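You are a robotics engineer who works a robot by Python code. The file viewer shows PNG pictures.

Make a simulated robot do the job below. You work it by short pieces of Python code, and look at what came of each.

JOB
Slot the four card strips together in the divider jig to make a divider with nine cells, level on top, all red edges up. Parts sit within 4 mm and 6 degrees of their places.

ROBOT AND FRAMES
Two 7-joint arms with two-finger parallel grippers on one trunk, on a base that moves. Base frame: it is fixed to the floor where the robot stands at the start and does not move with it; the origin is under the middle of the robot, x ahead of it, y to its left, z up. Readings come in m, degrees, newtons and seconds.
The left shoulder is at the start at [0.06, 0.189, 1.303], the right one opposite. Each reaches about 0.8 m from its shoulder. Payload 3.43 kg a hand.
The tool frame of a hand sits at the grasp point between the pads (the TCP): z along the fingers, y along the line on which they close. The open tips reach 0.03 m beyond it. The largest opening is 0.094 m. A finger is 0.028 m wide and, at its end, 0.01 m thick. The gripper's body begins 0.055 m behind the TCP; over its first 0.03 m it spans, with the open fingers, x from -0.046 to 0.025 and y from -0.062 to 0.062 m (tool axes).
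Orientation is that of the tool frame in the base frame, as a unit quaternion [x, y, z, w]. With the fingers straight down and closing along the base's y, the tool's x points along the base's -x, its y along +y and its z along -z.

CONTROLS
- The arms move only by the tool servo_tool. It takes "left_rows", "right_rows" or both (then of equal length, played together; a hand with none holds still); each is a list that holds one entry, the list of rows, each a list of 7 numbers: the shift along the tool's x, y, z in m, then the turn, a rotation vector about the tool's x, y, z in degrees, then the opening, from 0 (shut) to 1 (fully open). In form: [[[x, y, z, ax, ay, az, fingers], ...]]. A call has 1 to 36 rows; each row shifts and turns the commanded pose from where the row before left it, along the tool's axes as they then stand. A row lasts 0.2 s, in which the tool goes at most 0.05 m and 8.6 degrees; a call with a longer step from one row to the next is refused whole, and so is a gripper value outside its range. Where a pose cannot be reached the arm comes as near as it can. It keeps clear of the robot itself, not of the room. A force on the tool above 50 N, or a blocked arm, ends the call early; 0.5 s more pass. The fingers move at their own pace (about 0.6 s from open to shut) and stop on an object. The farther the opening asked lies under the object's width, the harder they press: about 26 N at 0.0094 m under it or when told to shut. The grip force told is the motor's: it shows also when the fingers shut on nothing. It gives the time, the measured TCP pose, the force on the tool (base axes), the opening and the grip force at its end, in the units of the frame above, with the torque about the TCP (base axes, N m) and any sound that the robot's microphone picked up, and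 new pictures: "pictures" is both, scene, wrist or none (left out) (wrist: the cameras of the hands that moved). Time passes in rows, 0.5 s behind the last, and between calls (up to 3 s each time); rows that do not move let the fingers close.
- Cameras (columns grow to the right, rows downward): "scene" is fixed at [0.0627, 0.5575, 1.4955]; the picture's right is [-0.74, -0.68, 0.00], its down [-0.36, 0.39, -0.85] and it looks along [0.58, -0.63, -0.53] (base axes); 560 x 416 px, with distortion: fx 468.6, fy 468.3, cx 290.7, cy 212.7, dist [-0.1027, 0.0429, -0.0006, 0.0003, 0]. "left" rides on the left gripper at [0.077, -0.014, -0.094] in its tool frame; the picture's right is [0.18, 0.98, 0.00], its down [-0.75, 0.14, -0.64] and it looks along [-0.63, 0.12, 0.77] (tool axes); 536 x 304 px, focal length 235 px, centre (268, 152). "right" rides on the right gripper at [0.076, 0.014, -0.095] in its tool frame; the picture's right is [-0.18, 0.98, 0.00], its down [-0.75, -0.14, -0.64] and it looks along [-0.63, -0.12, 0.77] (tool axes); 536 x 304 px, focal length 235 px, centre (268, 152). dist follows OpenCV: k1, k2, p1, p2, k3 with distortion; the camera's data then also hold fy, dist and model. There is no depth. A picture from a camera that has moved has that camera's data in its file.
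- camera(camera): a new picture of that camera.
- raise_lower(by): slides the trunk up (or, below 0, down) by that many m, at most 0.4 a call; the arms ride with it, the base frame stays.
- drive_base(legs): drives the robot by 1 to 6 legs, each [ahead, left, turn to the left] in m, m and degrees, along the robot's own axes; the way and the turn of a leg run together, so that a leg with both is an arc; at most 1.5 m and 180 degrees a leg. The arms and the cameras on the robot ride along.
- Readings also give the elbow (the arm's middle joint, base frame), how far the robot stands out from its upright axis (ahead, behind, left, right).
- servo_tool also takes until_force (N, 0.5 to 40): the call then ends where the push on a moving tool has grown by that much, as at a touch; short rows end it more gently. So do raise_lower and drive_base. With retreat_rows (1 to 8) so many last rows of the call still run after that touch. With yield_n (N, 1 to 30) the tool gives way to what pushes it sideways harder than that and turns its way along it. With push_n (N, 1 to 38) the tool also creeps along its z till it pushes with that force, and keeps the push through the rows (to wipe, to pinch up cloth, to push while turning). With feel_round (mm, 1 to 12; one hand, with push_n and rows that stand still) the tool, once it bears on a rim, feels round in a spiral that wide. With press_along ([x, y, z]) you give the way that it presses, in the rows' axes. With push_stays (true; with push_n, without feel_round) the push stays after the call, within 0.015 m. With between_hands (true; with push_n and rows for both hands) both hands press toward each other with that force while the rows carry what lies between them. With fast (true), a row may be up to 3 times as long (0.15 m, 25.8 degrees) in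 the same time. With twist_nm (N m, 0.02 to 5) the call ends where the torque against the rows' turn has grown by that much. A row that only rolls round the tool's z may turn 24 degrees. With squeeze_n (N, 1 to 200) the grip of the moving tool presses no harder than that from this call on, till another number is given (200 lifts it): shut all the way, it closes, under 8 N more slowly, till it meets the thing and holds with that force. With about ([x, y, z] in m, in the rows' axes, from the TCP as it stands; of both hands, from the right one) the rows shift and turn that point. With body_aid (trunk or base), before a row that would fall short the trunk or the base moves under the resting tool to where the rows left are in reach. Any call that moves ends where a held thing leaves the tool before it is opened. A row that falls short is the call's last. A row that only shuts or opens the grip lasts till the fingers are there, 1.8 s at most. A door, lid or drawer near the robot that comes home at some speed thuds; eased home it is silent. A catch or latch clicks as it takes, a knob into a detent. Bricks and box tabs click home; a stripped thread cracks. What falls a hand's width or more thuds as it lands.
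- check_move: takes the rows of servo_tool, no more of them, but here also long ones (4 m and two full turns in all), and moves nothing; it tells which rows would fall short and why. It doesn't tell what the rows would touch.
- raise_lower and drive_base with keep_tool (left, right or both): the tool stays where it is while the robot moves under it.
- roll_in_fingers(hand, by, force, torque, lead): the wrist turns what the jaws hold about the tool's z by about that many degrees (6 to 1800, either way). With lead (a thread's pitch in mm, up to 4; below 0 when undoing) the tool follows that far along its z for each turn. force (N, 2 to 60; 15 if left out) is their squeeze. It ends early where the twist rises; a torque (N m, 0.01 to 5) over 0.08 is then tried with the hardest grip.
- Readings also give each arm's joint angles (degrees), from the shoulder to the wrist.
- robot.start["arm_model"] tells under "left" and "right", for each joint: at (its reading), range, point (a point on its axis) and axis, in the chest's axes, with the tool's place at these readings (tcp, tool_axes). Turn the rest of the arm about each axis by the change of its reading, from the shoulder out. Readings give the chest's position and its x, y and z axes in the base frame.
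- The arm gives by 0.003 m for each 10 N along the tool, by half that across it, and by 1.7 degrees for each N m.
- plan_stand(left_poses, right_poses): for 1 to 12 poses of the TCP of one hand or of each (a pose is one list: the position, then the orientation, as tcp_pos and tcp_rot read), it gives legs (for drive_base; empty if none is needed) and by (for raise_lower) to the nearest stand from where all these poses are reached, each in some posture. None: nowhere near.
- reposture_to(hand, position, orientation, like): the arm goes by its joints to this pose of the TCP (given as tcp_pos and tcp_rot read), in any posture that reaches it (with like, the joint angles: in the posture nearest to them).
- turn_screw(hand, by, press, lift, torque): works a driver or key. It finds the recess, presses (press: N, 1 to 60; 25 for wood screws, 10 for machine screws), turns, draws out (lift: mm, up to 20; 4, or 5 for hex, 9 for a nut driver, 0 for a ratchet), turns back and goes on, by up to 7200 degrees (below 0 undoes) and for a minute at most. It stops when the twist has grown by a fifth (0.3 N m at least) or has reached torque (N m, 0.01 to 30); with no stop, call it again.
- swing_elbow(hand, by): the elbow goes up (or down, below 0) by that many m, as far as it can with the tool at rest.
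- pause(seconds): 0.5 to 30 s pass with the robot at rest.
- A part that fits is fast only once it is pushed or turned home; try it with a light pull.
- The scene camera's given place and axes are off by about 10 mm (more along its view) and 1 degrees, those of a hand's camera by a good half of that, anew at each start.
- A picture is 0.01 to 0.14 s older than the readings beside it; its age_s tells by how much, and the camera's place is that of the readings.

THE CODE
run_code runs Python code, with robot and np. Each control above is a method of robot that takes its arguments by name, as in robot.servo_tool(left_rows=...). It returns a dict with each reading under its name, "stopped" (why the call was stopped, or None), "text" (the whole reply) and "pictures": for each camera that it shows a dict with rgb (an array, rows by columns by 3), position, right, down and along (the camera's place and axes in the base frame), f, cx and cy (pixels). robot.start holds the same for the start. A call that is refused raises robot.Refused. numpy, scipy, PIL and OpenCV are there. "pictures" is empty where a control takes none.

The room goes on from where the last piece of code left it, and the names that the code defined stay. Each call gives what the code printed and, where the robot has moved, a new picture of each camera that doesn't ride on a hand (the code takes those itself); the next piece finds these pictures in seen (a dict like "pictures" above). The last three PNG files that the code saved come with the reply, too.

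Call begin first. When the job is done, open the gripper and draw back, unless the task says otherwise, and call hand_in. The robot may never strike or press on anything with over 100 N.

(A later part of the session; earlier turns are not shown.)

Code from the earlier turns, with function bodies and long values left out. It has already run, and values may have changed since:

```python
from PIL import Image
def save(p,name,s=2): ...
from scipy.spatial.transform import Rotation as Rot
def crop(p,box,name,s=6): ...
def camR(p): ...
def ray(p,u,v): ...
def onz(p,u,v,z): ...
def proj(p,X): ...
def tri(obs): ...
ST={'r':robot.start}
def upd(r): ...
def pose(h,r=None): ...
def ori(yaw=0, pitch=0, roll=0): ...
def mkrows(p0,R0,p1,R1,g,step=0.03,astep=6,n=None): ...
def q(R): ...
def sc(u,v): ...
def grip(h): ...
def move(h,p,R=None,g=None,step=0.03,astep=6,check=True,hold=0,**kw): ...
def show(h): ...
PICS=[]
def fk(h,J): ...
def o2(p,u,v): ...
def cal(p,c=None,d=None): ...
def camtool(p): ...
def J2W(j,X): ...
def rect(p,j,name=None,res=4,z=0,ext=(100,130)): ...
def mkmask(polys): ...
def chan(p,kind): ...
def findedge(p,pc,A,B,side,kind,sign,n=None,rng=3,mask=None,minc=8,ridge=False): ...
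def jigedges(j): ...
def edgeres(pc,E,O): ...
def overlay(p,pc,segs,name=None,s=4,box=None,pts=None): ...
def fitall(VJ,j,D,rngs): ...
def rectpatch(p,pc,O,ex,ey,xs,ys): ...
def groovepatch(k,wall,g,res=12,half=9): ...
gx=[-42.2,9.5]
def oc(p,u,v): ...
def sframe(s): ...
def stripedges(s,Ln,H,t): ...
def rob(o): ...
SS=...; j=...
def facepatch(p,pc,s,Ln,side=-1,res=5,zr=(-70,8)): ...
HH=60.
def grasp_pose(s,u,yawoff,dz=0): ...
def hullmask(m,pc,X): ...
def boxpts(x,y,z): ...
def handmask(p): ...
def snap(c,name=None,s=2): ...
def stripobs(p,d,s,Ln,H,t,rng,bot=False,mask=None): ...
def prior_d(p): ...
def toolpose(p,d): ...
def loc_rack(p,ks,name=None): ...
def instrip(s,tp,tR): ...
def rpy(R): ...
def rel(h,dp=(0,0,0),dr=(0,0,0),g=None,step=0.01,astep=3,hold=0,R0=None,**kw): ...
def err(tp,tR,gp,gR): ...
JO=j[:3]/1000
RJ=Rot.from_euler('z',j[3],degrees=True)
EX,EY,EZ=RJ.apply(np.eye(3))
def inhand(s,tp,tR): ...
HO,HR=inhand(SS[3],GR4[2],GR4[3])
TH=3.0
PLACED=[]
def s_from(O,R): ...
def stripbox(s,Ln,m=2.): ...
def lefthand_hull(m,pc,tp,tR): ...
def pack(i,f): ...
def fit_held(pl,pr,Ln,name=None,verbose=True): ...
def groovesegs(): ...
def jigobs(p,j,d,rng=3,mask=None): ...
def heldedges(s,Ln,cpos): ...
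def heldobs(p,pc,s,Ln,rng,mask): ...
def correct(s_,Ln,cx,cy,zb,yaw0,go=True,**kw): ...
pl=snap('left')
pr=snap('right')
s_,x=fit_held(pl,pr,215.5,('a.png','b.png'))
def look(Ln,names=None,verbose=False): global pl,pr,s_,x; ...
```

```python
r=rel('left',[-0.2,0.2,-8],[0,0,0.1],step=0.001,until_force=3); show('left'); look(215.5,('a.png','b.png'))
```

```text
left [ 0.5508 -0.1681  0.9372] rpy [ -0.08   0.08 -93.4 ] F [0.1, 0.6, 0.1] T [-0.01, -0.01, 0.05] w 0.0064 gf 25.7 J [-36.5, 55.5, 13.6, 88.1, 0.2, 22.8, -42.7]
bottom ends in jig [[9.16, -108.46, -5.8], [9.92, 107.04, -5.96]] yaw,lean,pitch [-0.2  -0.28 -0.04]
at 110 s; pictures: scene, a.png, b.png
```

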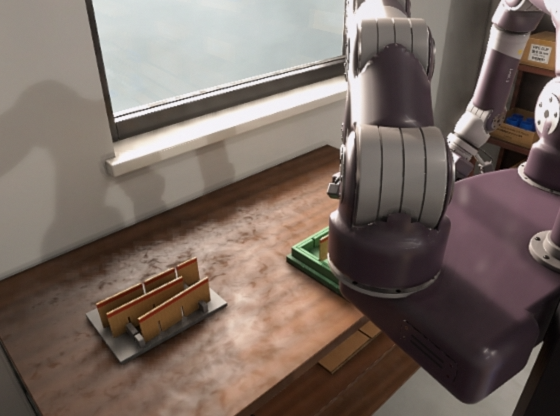

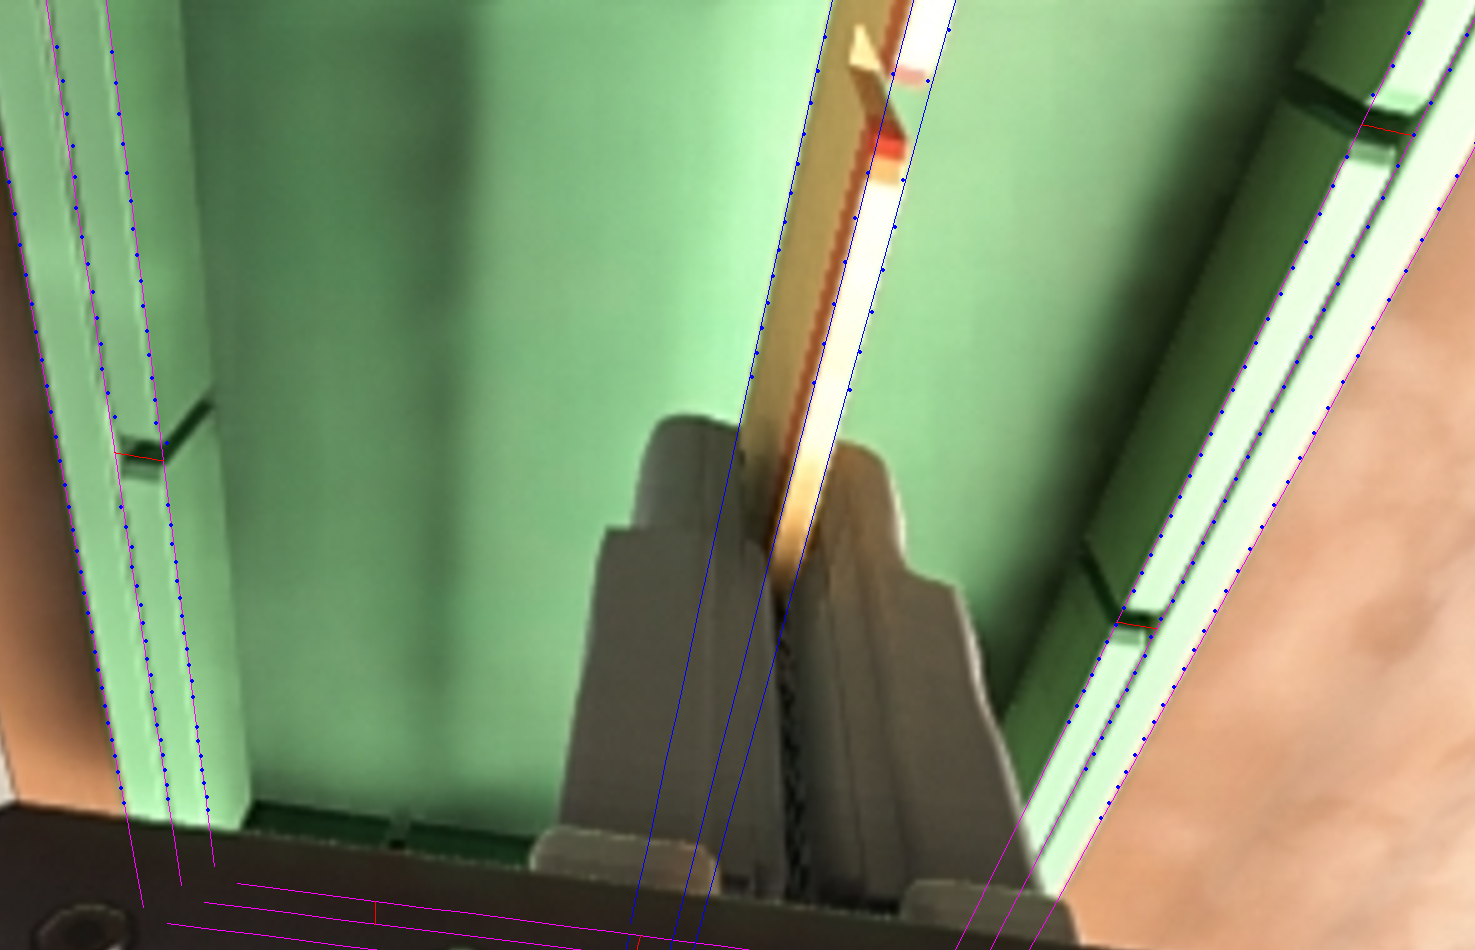

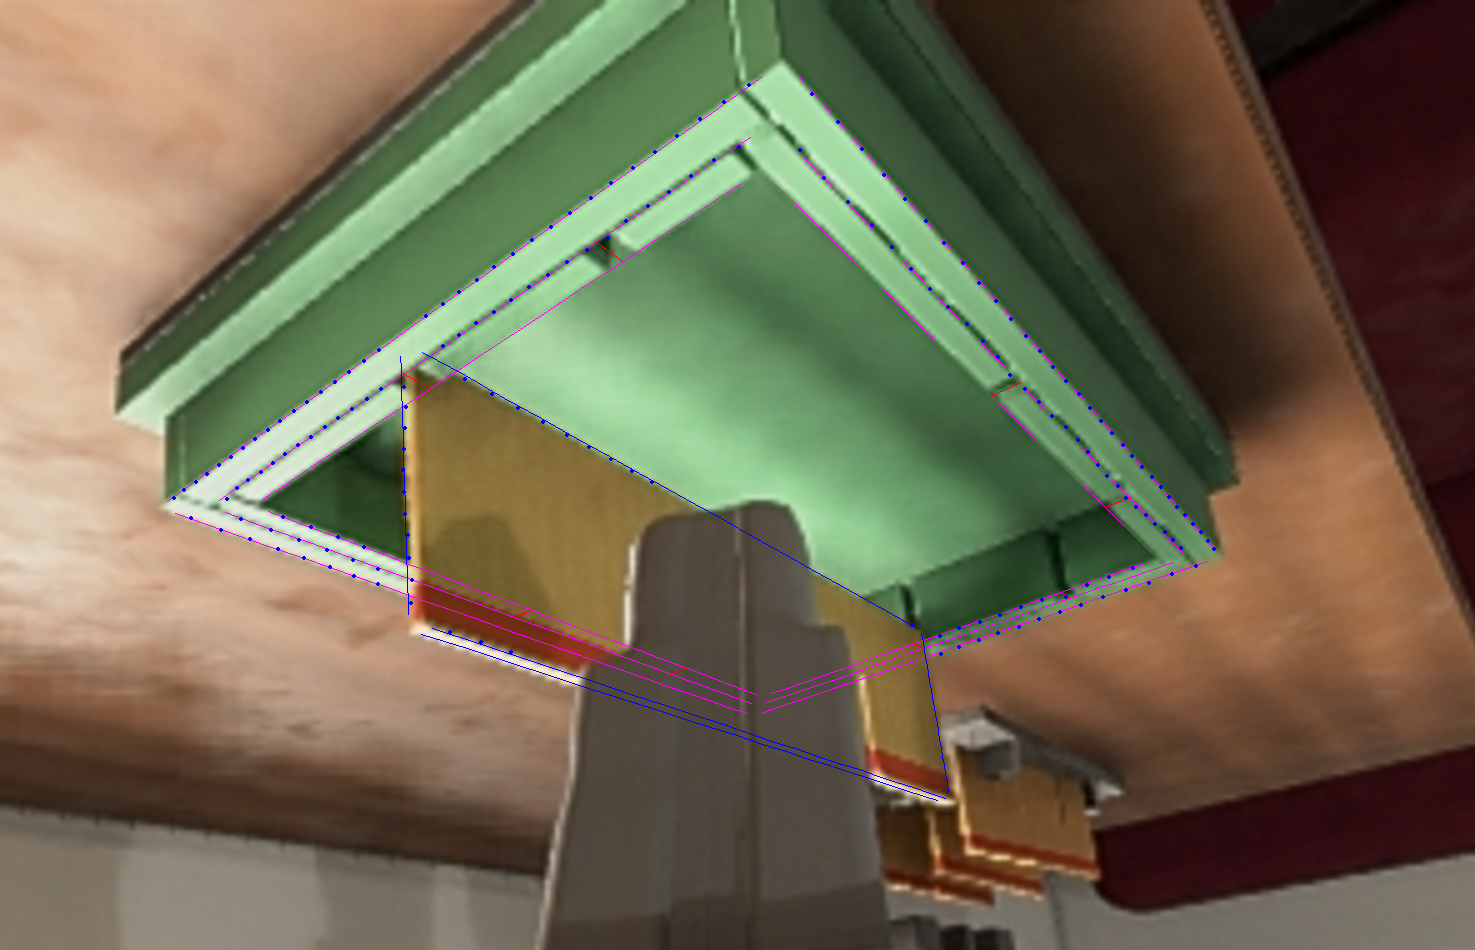

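```python
r=rel('left',[0,0.5,-19],step=0.001,until_force=5); show('left'); look(215.5,('a.png','b.png'))
r=upd(robot.pause(seconds=1)); show('left')
```

```text
left [ 0.5506 -0.1682  0.9191] rpy [ -0.16  -0.17 -93.4 ] F [-1.1, -0.9, 1.0] T [-0.08, 0.03, 0.01] w 0.0064 gf 25.6 J [-36.4, 58.3, 14.1, 86.1, 0.4, 21.4, -43.1]
bottom ends in jig [[8.36, -108.65, -24.69], [9.26, 106.85, -25.18]] yaw,lean,pitch [-0.24  0.73 -0.13]
left [ 0.5506 -0.1682  0.9191] rpy [ -0.16  -0.17 -93.4 ] F [0.5, 0.2, 2.3] T [-0.06, -0.02, 0.03] w 0.0064 gf 25.8 J [-36.4, 58.3, 14.1, 86.1, 0.4, 21.4, -43.1]
at 115 s; pictures: scene, a.png, b.png
```

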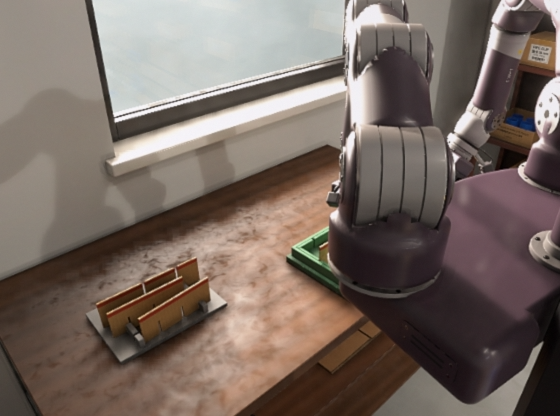

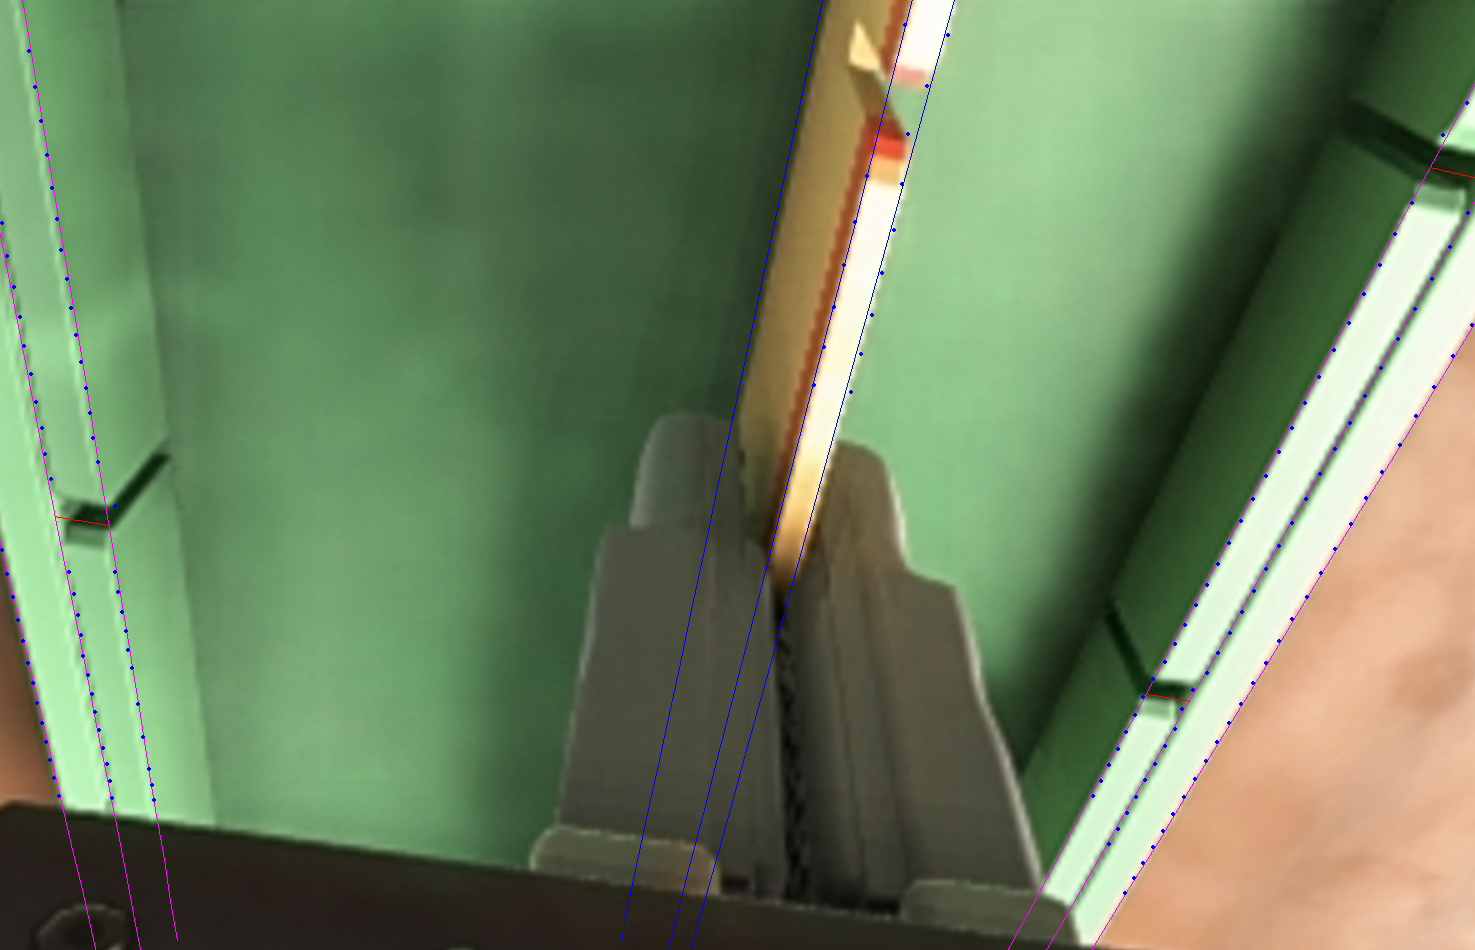

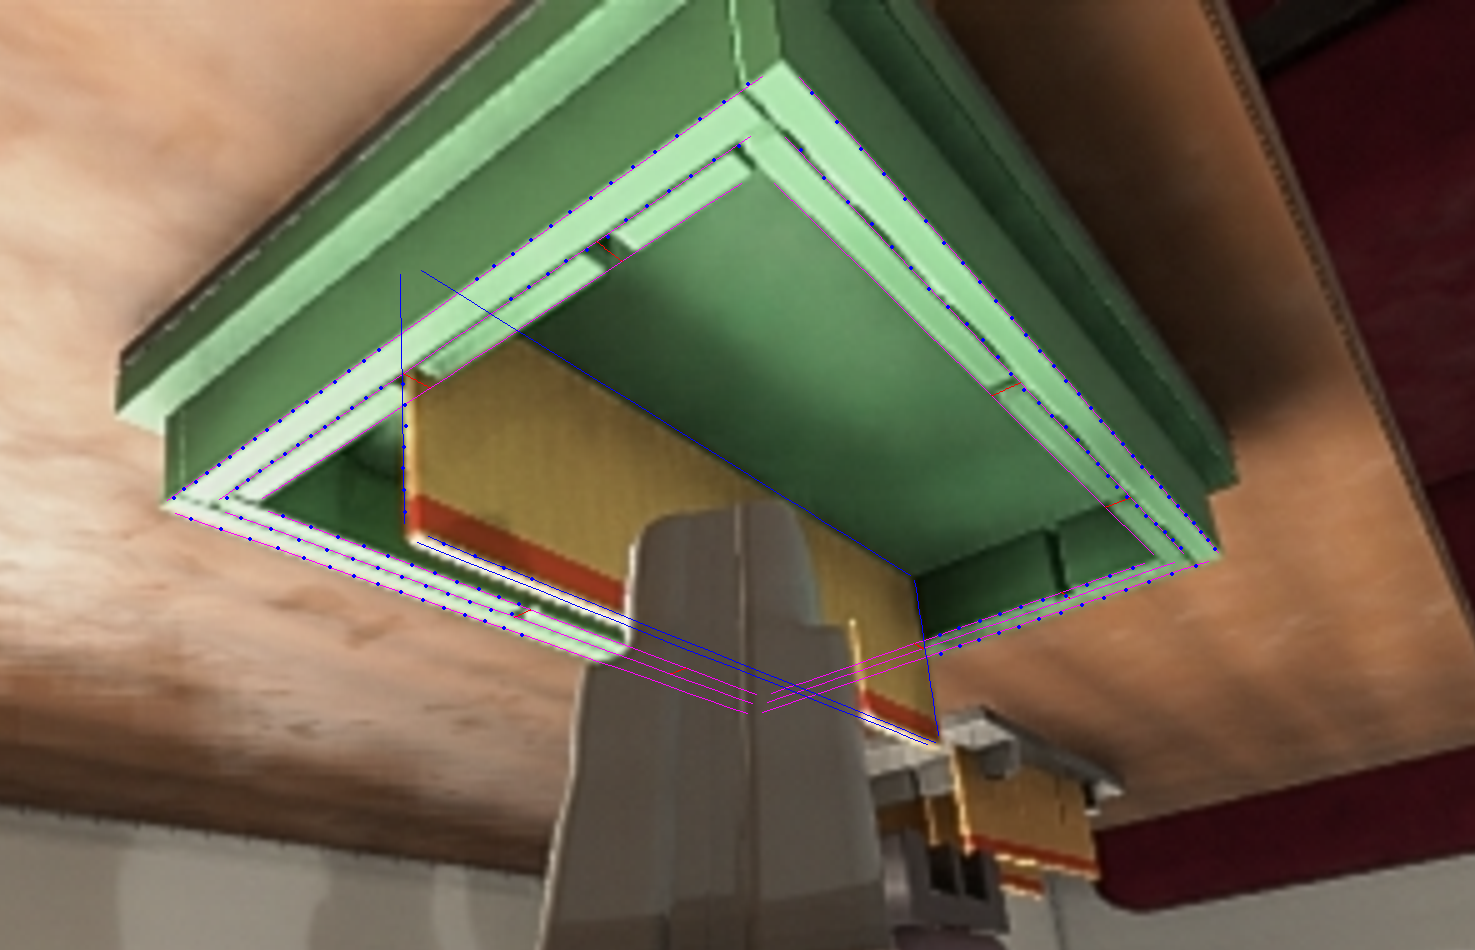

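```python
r=rel('left',[0,0,-3],step=0.0005,until_force=4); upd(robot.pause(seconds=0.6)); show('left'); look(215.5)
r=rel('left',[0.04,0.6,1.6],step=0.001,hold=2); show('left'); look(215.5)
```

```text
STOPPED stopped in row 3 (left hand): the force on the tool changed by as much as was asked; the commanded pose now lies on the row's line, as far along as the tool got
left [ 0.5506 -0.1687  0.9192] rpy [ -0.24  -0.09 -93.4 ] F [0.3, 0.2, 0.2] T [-0.02, 0.0, 0.05] w 0.0064 gf 26.1 J [-36.5, 58.3, 14.1, 86.0, 0.3, 21.6, -42.9]
bottom ends in jig [[8.52, -108.5, -24.82], [9.21, 106.99, -25.02]] yaw,lean,pitch [-0.18  0.74 -0.05]
left [ 0.5512 -0.1679  0.9194] rpy [ -0.24  -0.09 -93.4 ] F [-1.1, 0.0, -0.2] T [0.01, 0.01, -0.02] w 0.0064 gf 25.4 J [-36.4, 58.2, 14.0, 86.0, 0.3, 21.8, -43.0]
bottom ends in jig [[9.2, -108.23, -23.71], [10.13, 107.27, -23.85]] yaw,lean,pitch [-0.25  0.45 -0.04]
at 117 s; pictures: scene
```

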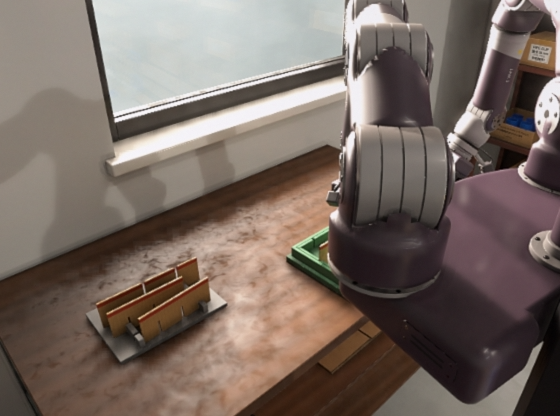

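```python
rel('left',[0,0.3,-0.8],hold=1); look(215.5)
rel('left',g=0.12,hold=2); rel('left',g=0.22,hold=2); show('left')
rel('left',[0,0,25],step=0.005,until_force=5); rel('left',[0,0,55],hold=1); show('left')
PLACED.append((s_from(JO+RJ.apply([gx[1]/1000,0,0.036]),RJ),215.5))
pl=snap('left','a.png'); pr=snap('right','b.png')
```

```text
bottom ends in jig [[8.89, -108.33, -23.65], [9.8, 107.17, -23.75]] yaw,lean,pitch [-0.24  0.74 -0.03]
left [ 0.5518 -0.1678  0.9197] rpy [ -0.33   0.15 -93.4 ] F [0.7, 0.6, 0.2] T [0.01, 0.01, 0.0] w 0.0206 gf 0.1 J [-36.4, 58.4, 14.0, 85.8, 0.2, 22.0, -42.9]
left [ 0.5501 -0.1658  0.999 ] rpy [ -0.33   0.15 -93.4 ] F [-0.1, 0.0, -0.2] T [-0.04, 0.02, -0.01] w 0.0206 gf 0.1 J [-36.4, 46.4, 12.5, 92.7, 0.2, 28.5, -42.8]
at 123 s; pictures: scene, a.png, b.png
```

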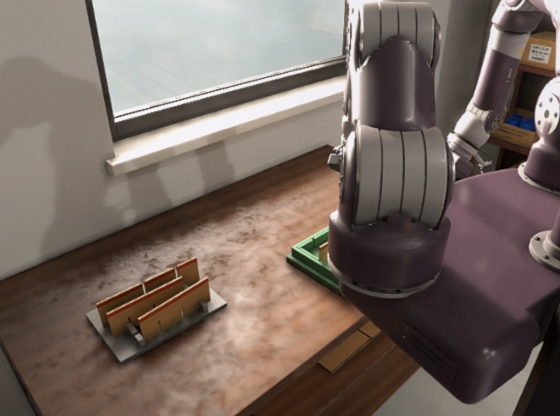

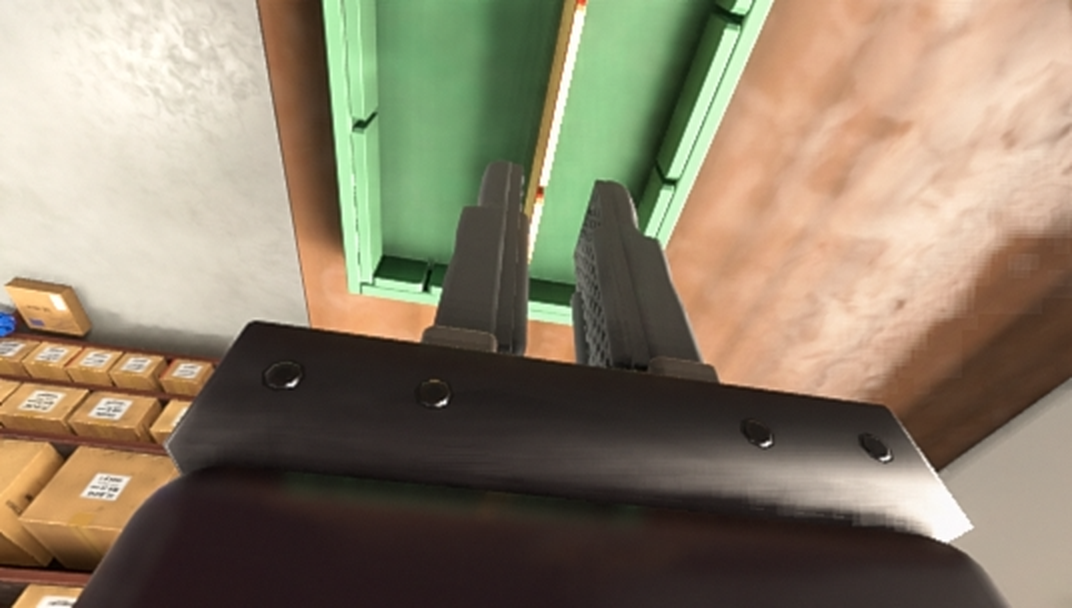

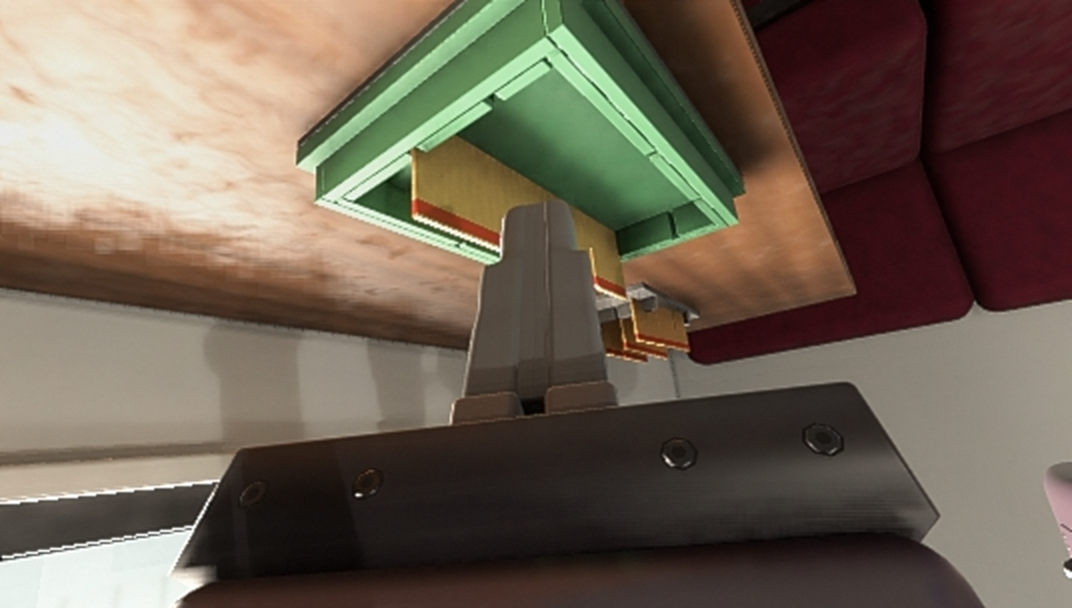

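```python
move('right',[0.41,-0.315,0.99],ori(55,-31),hold=1); show('right')
move('left',[0.64,0.03,1.03],ori(-10))
move('left',[0.73,0.21,1.0],ori(84))
gp,gR=grasp_pose(SS[2],-5,90,0.05)
move('left',gp,gR,hold=2); show('left'); print(gp)
p=snap('left'); d=loc_rack(p,[0,1,2],'a.png'); tp,tR=toolpose(p,d); print(instrip(SS[2],tp,tR),rpy(tR))
```

```text
right [ 0.4108 -0.3145  0.9896] rpy [  0.2  -30.99  55.1 ] F [-1.0, 0.3, -1.1] T [0.0, 0.0, 0.02] w 0.0 gf 20.9 J [36.3, 8.9, 64.3, 98.7, 62.3, 34.1, -165.9]
left [0.7405 0.2245 0.9608] rpy [ 0.01 -0.16 85.22] F [-0.3, -0.3, -0.2] T [0.0, 0.0, -0.02] w 0.0206 gf 0.0 J [21.8, 55.2, 12.5, 80.3, -0.1, 31.8, 78.0]
[0.7403 0.2261 0.96  ]
d [-0.67 -0.15 -0.03 -0.01 -0.03 -0.01] prior [-0.12 -0.37  0.05] [[-0.21, -0.2], [0.02, -0.04, -2.83], [0.7, -0.04]]
[ 0.7508 -6.1333 51.306 ] [-0.0189  0.0194 85.2877]
at 132 s; pictures: scene, a.png
```

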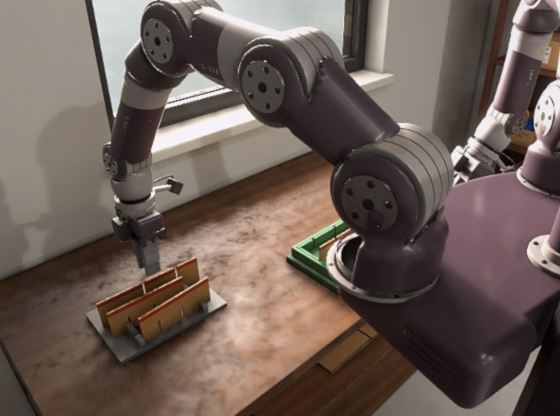

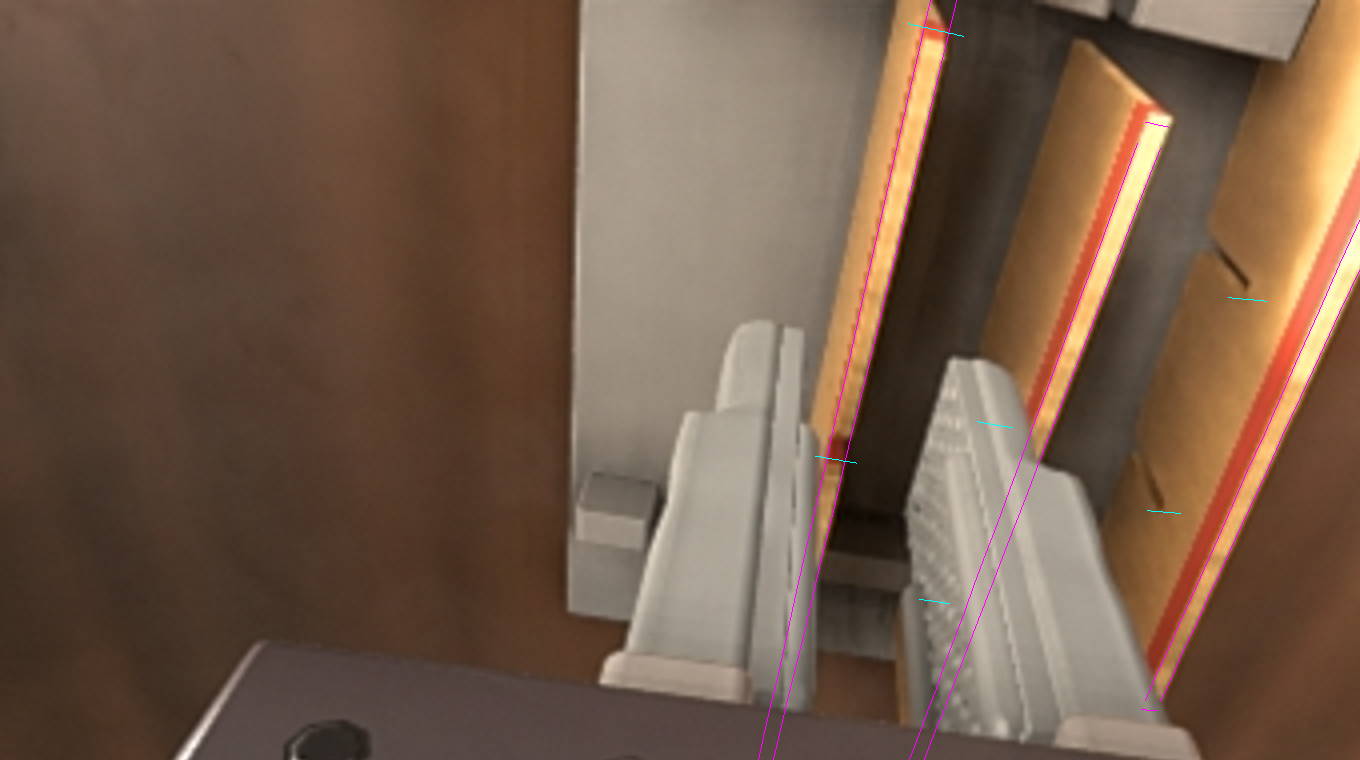

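```python
REF4=[p_ for p_ in PICS if p_['cam']=='left' and p_.get('w',1)<0.008][3]
rel('left',[-0.7,0,-10],[0,0,-0.3]); rel('left',[0,0,-42],until_force=5,hold=2); show('left')
p=snap('left'); d=loc_rack(p,[0,1,2]); tp,tR=toolpose(p,d); a=instrip(SS[2],tp,tR); print(a,rpy(tR))
if abs(a[0])<2:
    rel('left',g=0.10,hold=1); rel('left',g=0.0,hold=4); show('left')
    p=snap('left'); d=loc_rack(p,[0,1]); tp,tR=toolpose(p,d); print(instrip(SS[2],tp,tR),rpy(tR)); GR3=(p,d,tp,tR)
    rel('left',[0,0,25],until_force=8); show('left')
    rel('left',[0,0,85],step=0.015,hold=2); show('left')
    p=snap('left')
    Image.fromarray(np.hstack([REF4['rgb'][0:120,260:340],p['rgb'][0:120,260:340]])).resize((1280,960),Image.BICUBIC).save('a.png')
```

```text
left [0.7412 0.2262 0.9087] rpy [ 0.08 -0.08 84.73] F [-0.5, 0.2, -0.5] T [0.02, 0.01, 0.0] w 0.0206 gf 0.0 J [21.8, 62.9, 13.5, 75.1, -0.2, 28.5, 77.5]
d [-0.68  0.51 -0.3  -0.03 -0.01  0.01] prior [-0.11 -0.05 -0.18] [[-1.1, -0.44], [-0.02, -0.16, -0.61], [0.45, 0.04]]
[ 1.2631 -4.2242 -0.906 ] [ 0.0514 -0.0119 84.7559]
left [0.7411 0.2262 0.9077] rpy [ 0.16  0.01 84.73] F [0.2, -0.1, 0.5] T [0.0, -0.03, 0.0] w 0.0064 gf 26.4 J [21.8, 63.0, 13.4, 75.0, -0.2, 28.7, 77.6]
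d [-0.28  0.26  0.17 -0.03  0.    0.01] prior [ 0.04 -0.33  0.26] [[-1.22, -0.31], [0.32, -0.35, -0.8]]
[ 1.0452 -4.2698 -1.4104] [ 0.1602 -0.007  84.7829]
left [0.7407 0.2262 0.9335] rpy [ 0.16  0.01 84.65] F [-0.8, 0.5, -0.4] T [0.01, -0.01, 0.0] w 0.0064 gf 26.0 J [21.9, 59.1, 13.4, 77.5, -0.2, 30.1, 77.5]
left [0.7402 0.2247 1.0183] rpy [ 0.16  0.01 84.73] F [0.0, -0.7, 0.1] T [0.01, 0.03, 0.01] w 0.0064 gf 26.1 J [21.8, 47.7, 11.6, 83.3, -0.2, 37.5, 77.6]
at 141 s; pictures: scene, a.png
```

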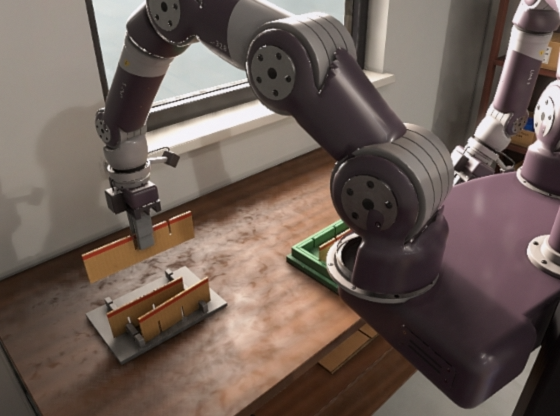

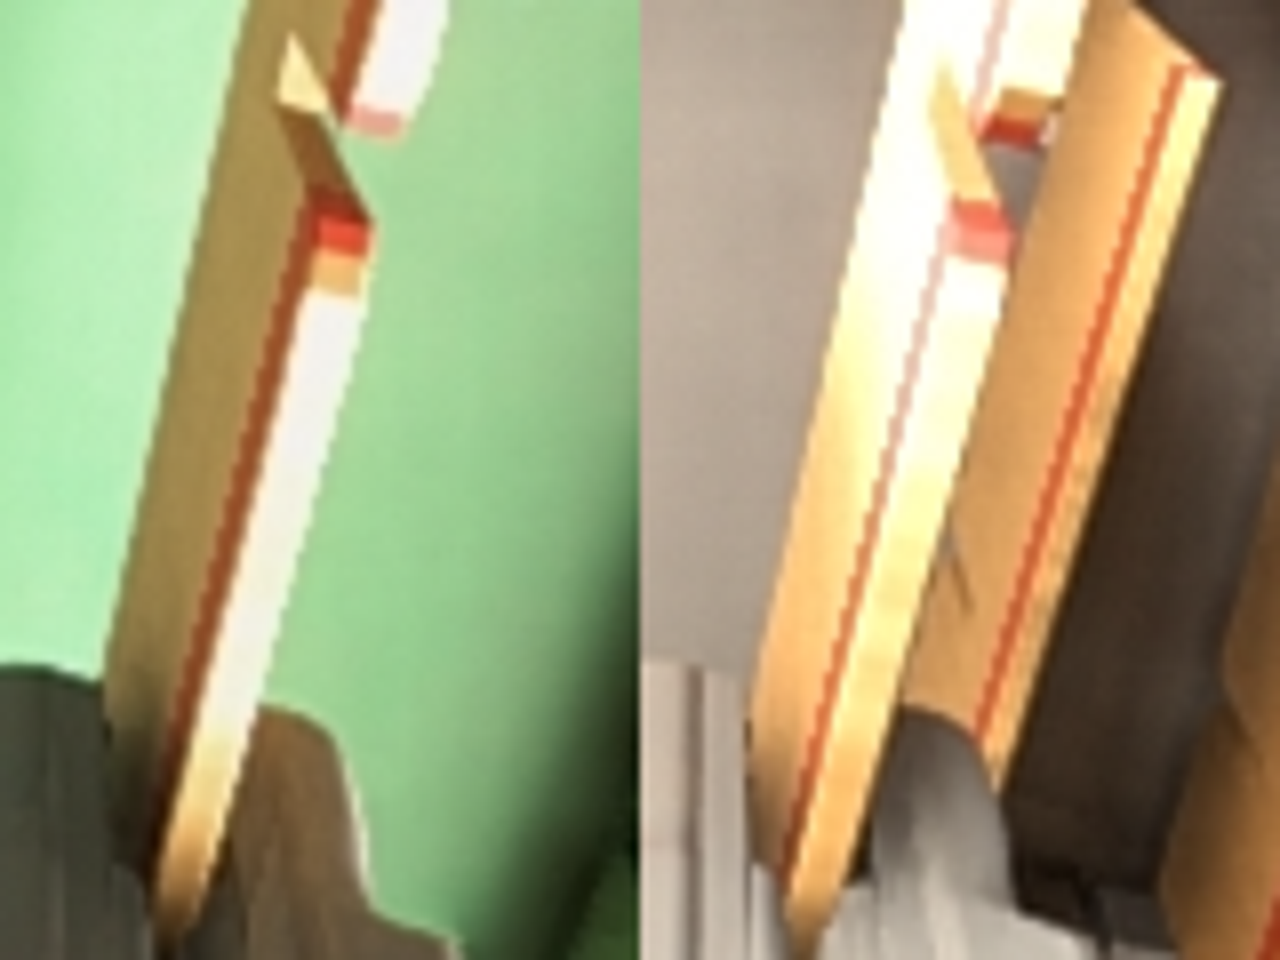

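```python
HO=np.array([-4.55,0.39,-1.7])/1000; HR=Rot.from_rotvec([-0.55,0,0.15],degrees=True)*HR
move('left',[0.66,0.10,1.03],ori(-5)); move('left',[0.58,-0.04,1.02],ori(-93.4))
tgt=JO+EX*gx[0]/1000+EY*0.0045+[0,0,0.060+0.014]
move('left',[tgt[0],tgt[1],1.0],ori(-93.4))
move('left',tgt,ori(-93.45),step=0.015,hold=2); show('left')
look(215.5,('a.png','b.png'),True)
```

```text
left [ 0.4985 -0.1643  0.962 ] rpy [  0.     0.   -93.56] F [-0.5, 0.2, 0.6] T [0.02, 0.0, -0.03] w 0.0064 gf 26.2 J [-42.0, 43.9, 22.8, 93.3, -0.2, 19.9, -37.0]
x [[-0.78  0.09  0.39  0.02 -0.05 -0.  ]
 [ 0.3   1.79  1.1  -0.11  0.05 -0.01]
 [-0.    0.12  0.52 -0.8  -0.1  -0.08]]
[(0, 49, 0.02), (1, 52, -0.11), (2, 52, 0.03), (4, 42, -0.02)] | [(0, 3, 1.29), (1, 8, -0.16), (2, 13, 0.25)]
[(0, 7, 0.23), (1, 4, -0.27), (2, 3, 0.18), (3, 17, 0.14), (4, 26, -0.15), (6, 7, -0.02), (8, 5, -0.08), (9, 22, 0.0), (10, 16, -0.05)] | [(1, 4, -0.18), (2, 8, -0.05)]
bottom ends in jig [[-41.21, -108.11, 17.11], [-40.54, 107.39, 16.63]] yaw,lean,pitch [-0.17 -0.85 -0.13]
at 151 s; pictures: scene, a.png, b.png
```

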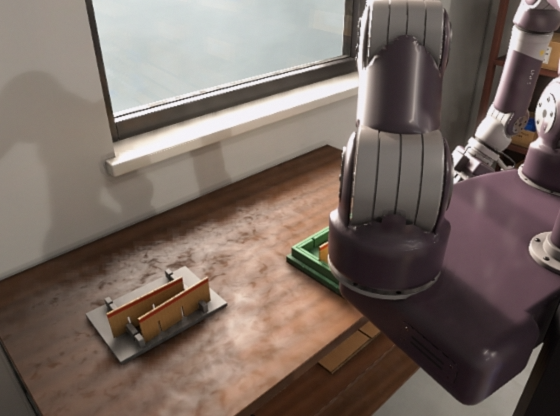

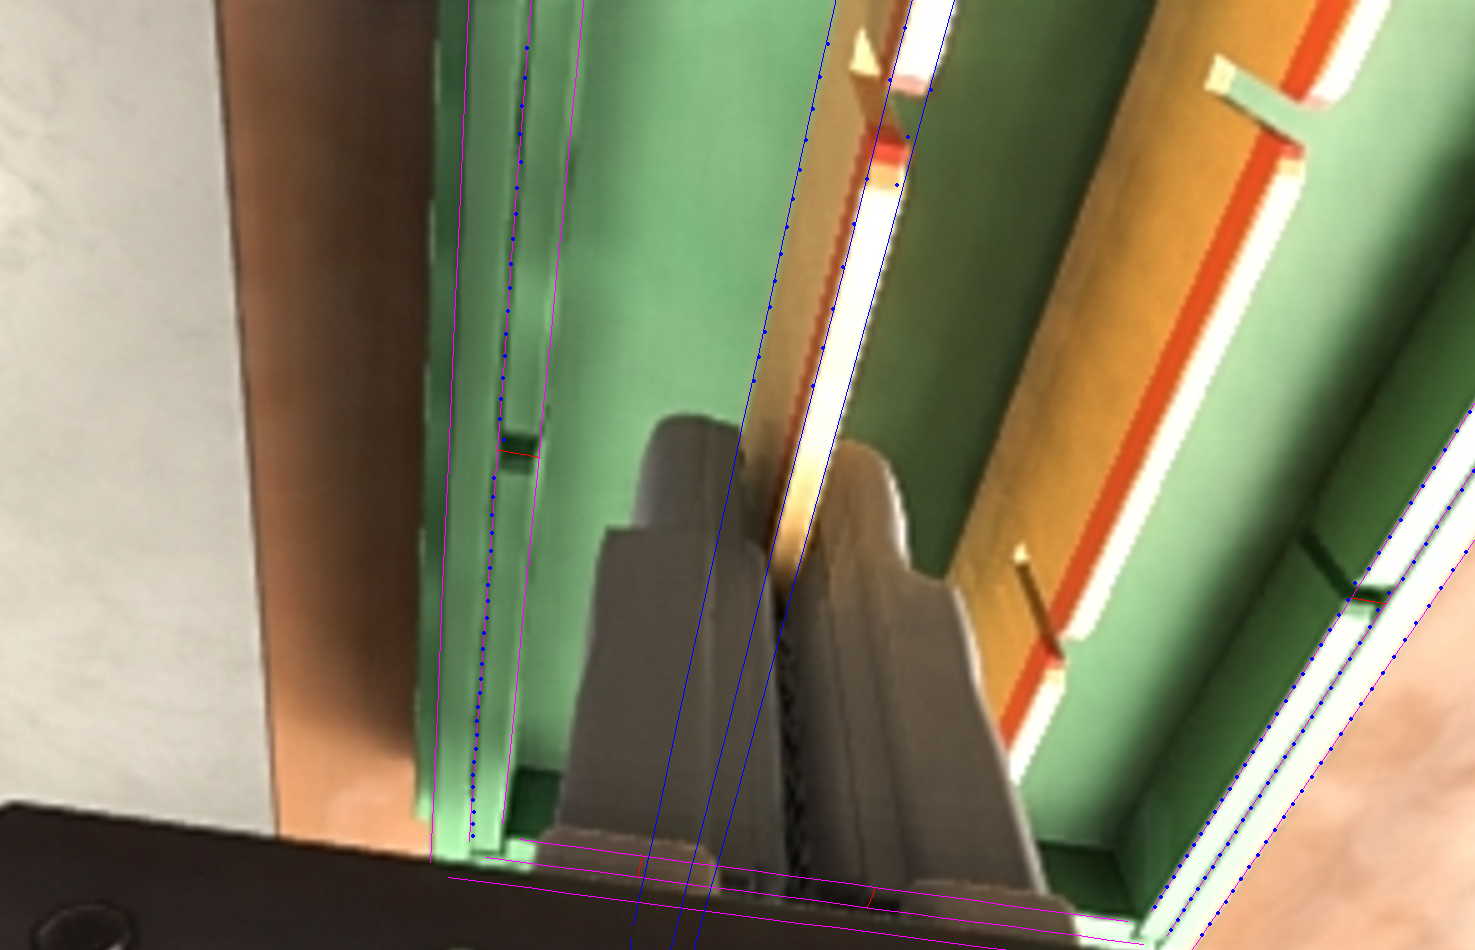

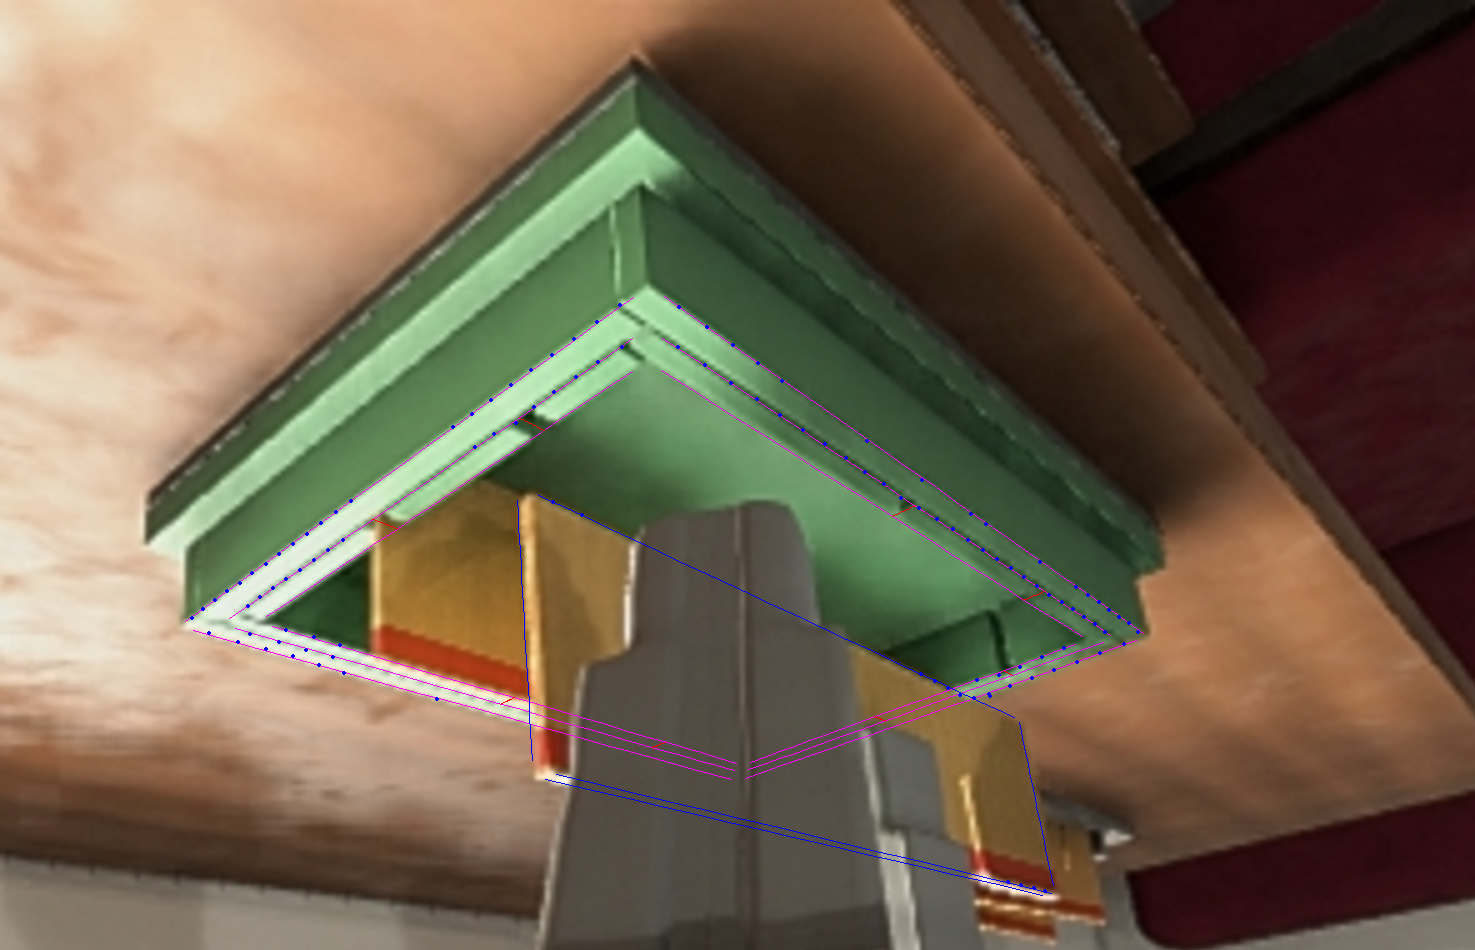

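```python
def heldobs(p,pc,s,Ln,rng,mask):
    O=[]
    for i,(typ,A,B,nn) in enumerate(heldedges(s,Ln,pc['position'])):
        if typ=='topn': f=findedge(p,pc,A,B,nn,'g',-1,rng=rng,minc=35,mask=mask)
        elif typ=='topf': f=findedge(p,pc,A,B,nn,'r',-1,rng=rng,minc=35,mask=mask) if p['cam']=='left' else []
        else:
            f=findedge(p,pc,A,B,nn,'gr',1,rng=rng,minc=25,mask=mask)
            if typ=='end':
                ts=[a[0] for a in f]; f+=[a for a in findedge(p,pc,A,B,nn,'r',-1,rng=rng,minc=25,mask=mask) if a[0] not in ts]
        if len(f)>2: O.append(pack(i,f))
    return O
s_,x=fit_held(pl,pr,215.5)
def absorb():
    global HO,HR
    HO=HO+x[12:15]/1000; HR=Rot.from_rotvec(x[15:18],degrees=True)*HR; x[12:]=0
absorb()
correct(s_,215.5,gx[0],0,4,0); show('left')
look(215.5,('a.png','b.png'),True)
```

```text
x [[-0.78  0.02  0.33  0.02 -0.04 -0.  ]
 [ 0.25  1.81  1.05 -0.11  0.05 -0.01]
 [ 0.14  0.17  0.41 -0.72 -0.09 -0.02]]
[(0, 49, 0.02), (1, 52, -0.11), (2, 52, 0.03), (4, 42, -0.03)] | [(0, 8, -0.32), (1, 8, -0.42), (2, 13, 0.24)]
[(0, 7, 0.21), (1, 4, -0.29), (2, 3, 0.16), (3, 17, 0.16), (4, 26, -0.13), (6, 7, -0.03), (8, 5, -0.09), (9, 22, -0.01), (10, 16, -0.06)] | [(1, 4, -0.28), (2, 7, -0.02), (4, 7, 0.08)]
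bottom ends in jig [[-41.35, -107.85, 17.19], [-40.47, 107.65, 16.78]] yaw,lean,pitch [-0.23 -0.77 -0.11]
dp [ -0.51   0.02 -12.96] dr [0.16 0.77 0.23]
left [ 0.4989 -0.165   0.9479] rpy [ -0.9    0.38 -93.  ] F [-0.2, -0.1, 0.5] T [0.01, -0.04, 0.02] w 0.0064 gf 26.1 J [-41.8, 46.2, 22.9, 91.6, 1.5, 19.8, -38.3]
x [[-1.04  0.3  -0.86 -0.01 -0.05  0.01]
 [ 0.04  1.92  1.18 -0.11  0.05 -0.01]
 [ 0.3  -0.11 -0.11 -0.16  0.03  0.05]]
[(0, 46, 0.08), (1, 48, -0.1), (2, 50, 0.02), (4, 41, 0.07)] | [(0, 8, -0.41), (1, 7, -0.31), (2, 13, 0.04)]
[(0, 7, 0.19), (1, 4, -0.32), (2, 3, 0.13), (3, 4, 0.17), (4, 26, 0.02), (6, 5, 0.12), (7, 3, -0.98), (8, 3, 0.02), (9, 22, -0.04), (10, 16, -0.08)] | [(1, 4, -0.24), (2, 11, 0.08), (4, 9, 0.14)]
bottom ends in jig [[-41.47, -108.29, 3.55], [-42.21, 107.21, 3.94]] yaw,lean,pitch [ 0.2 -0.1  0.1]
at 152 s; pictures: scene, a.png, b.png
```

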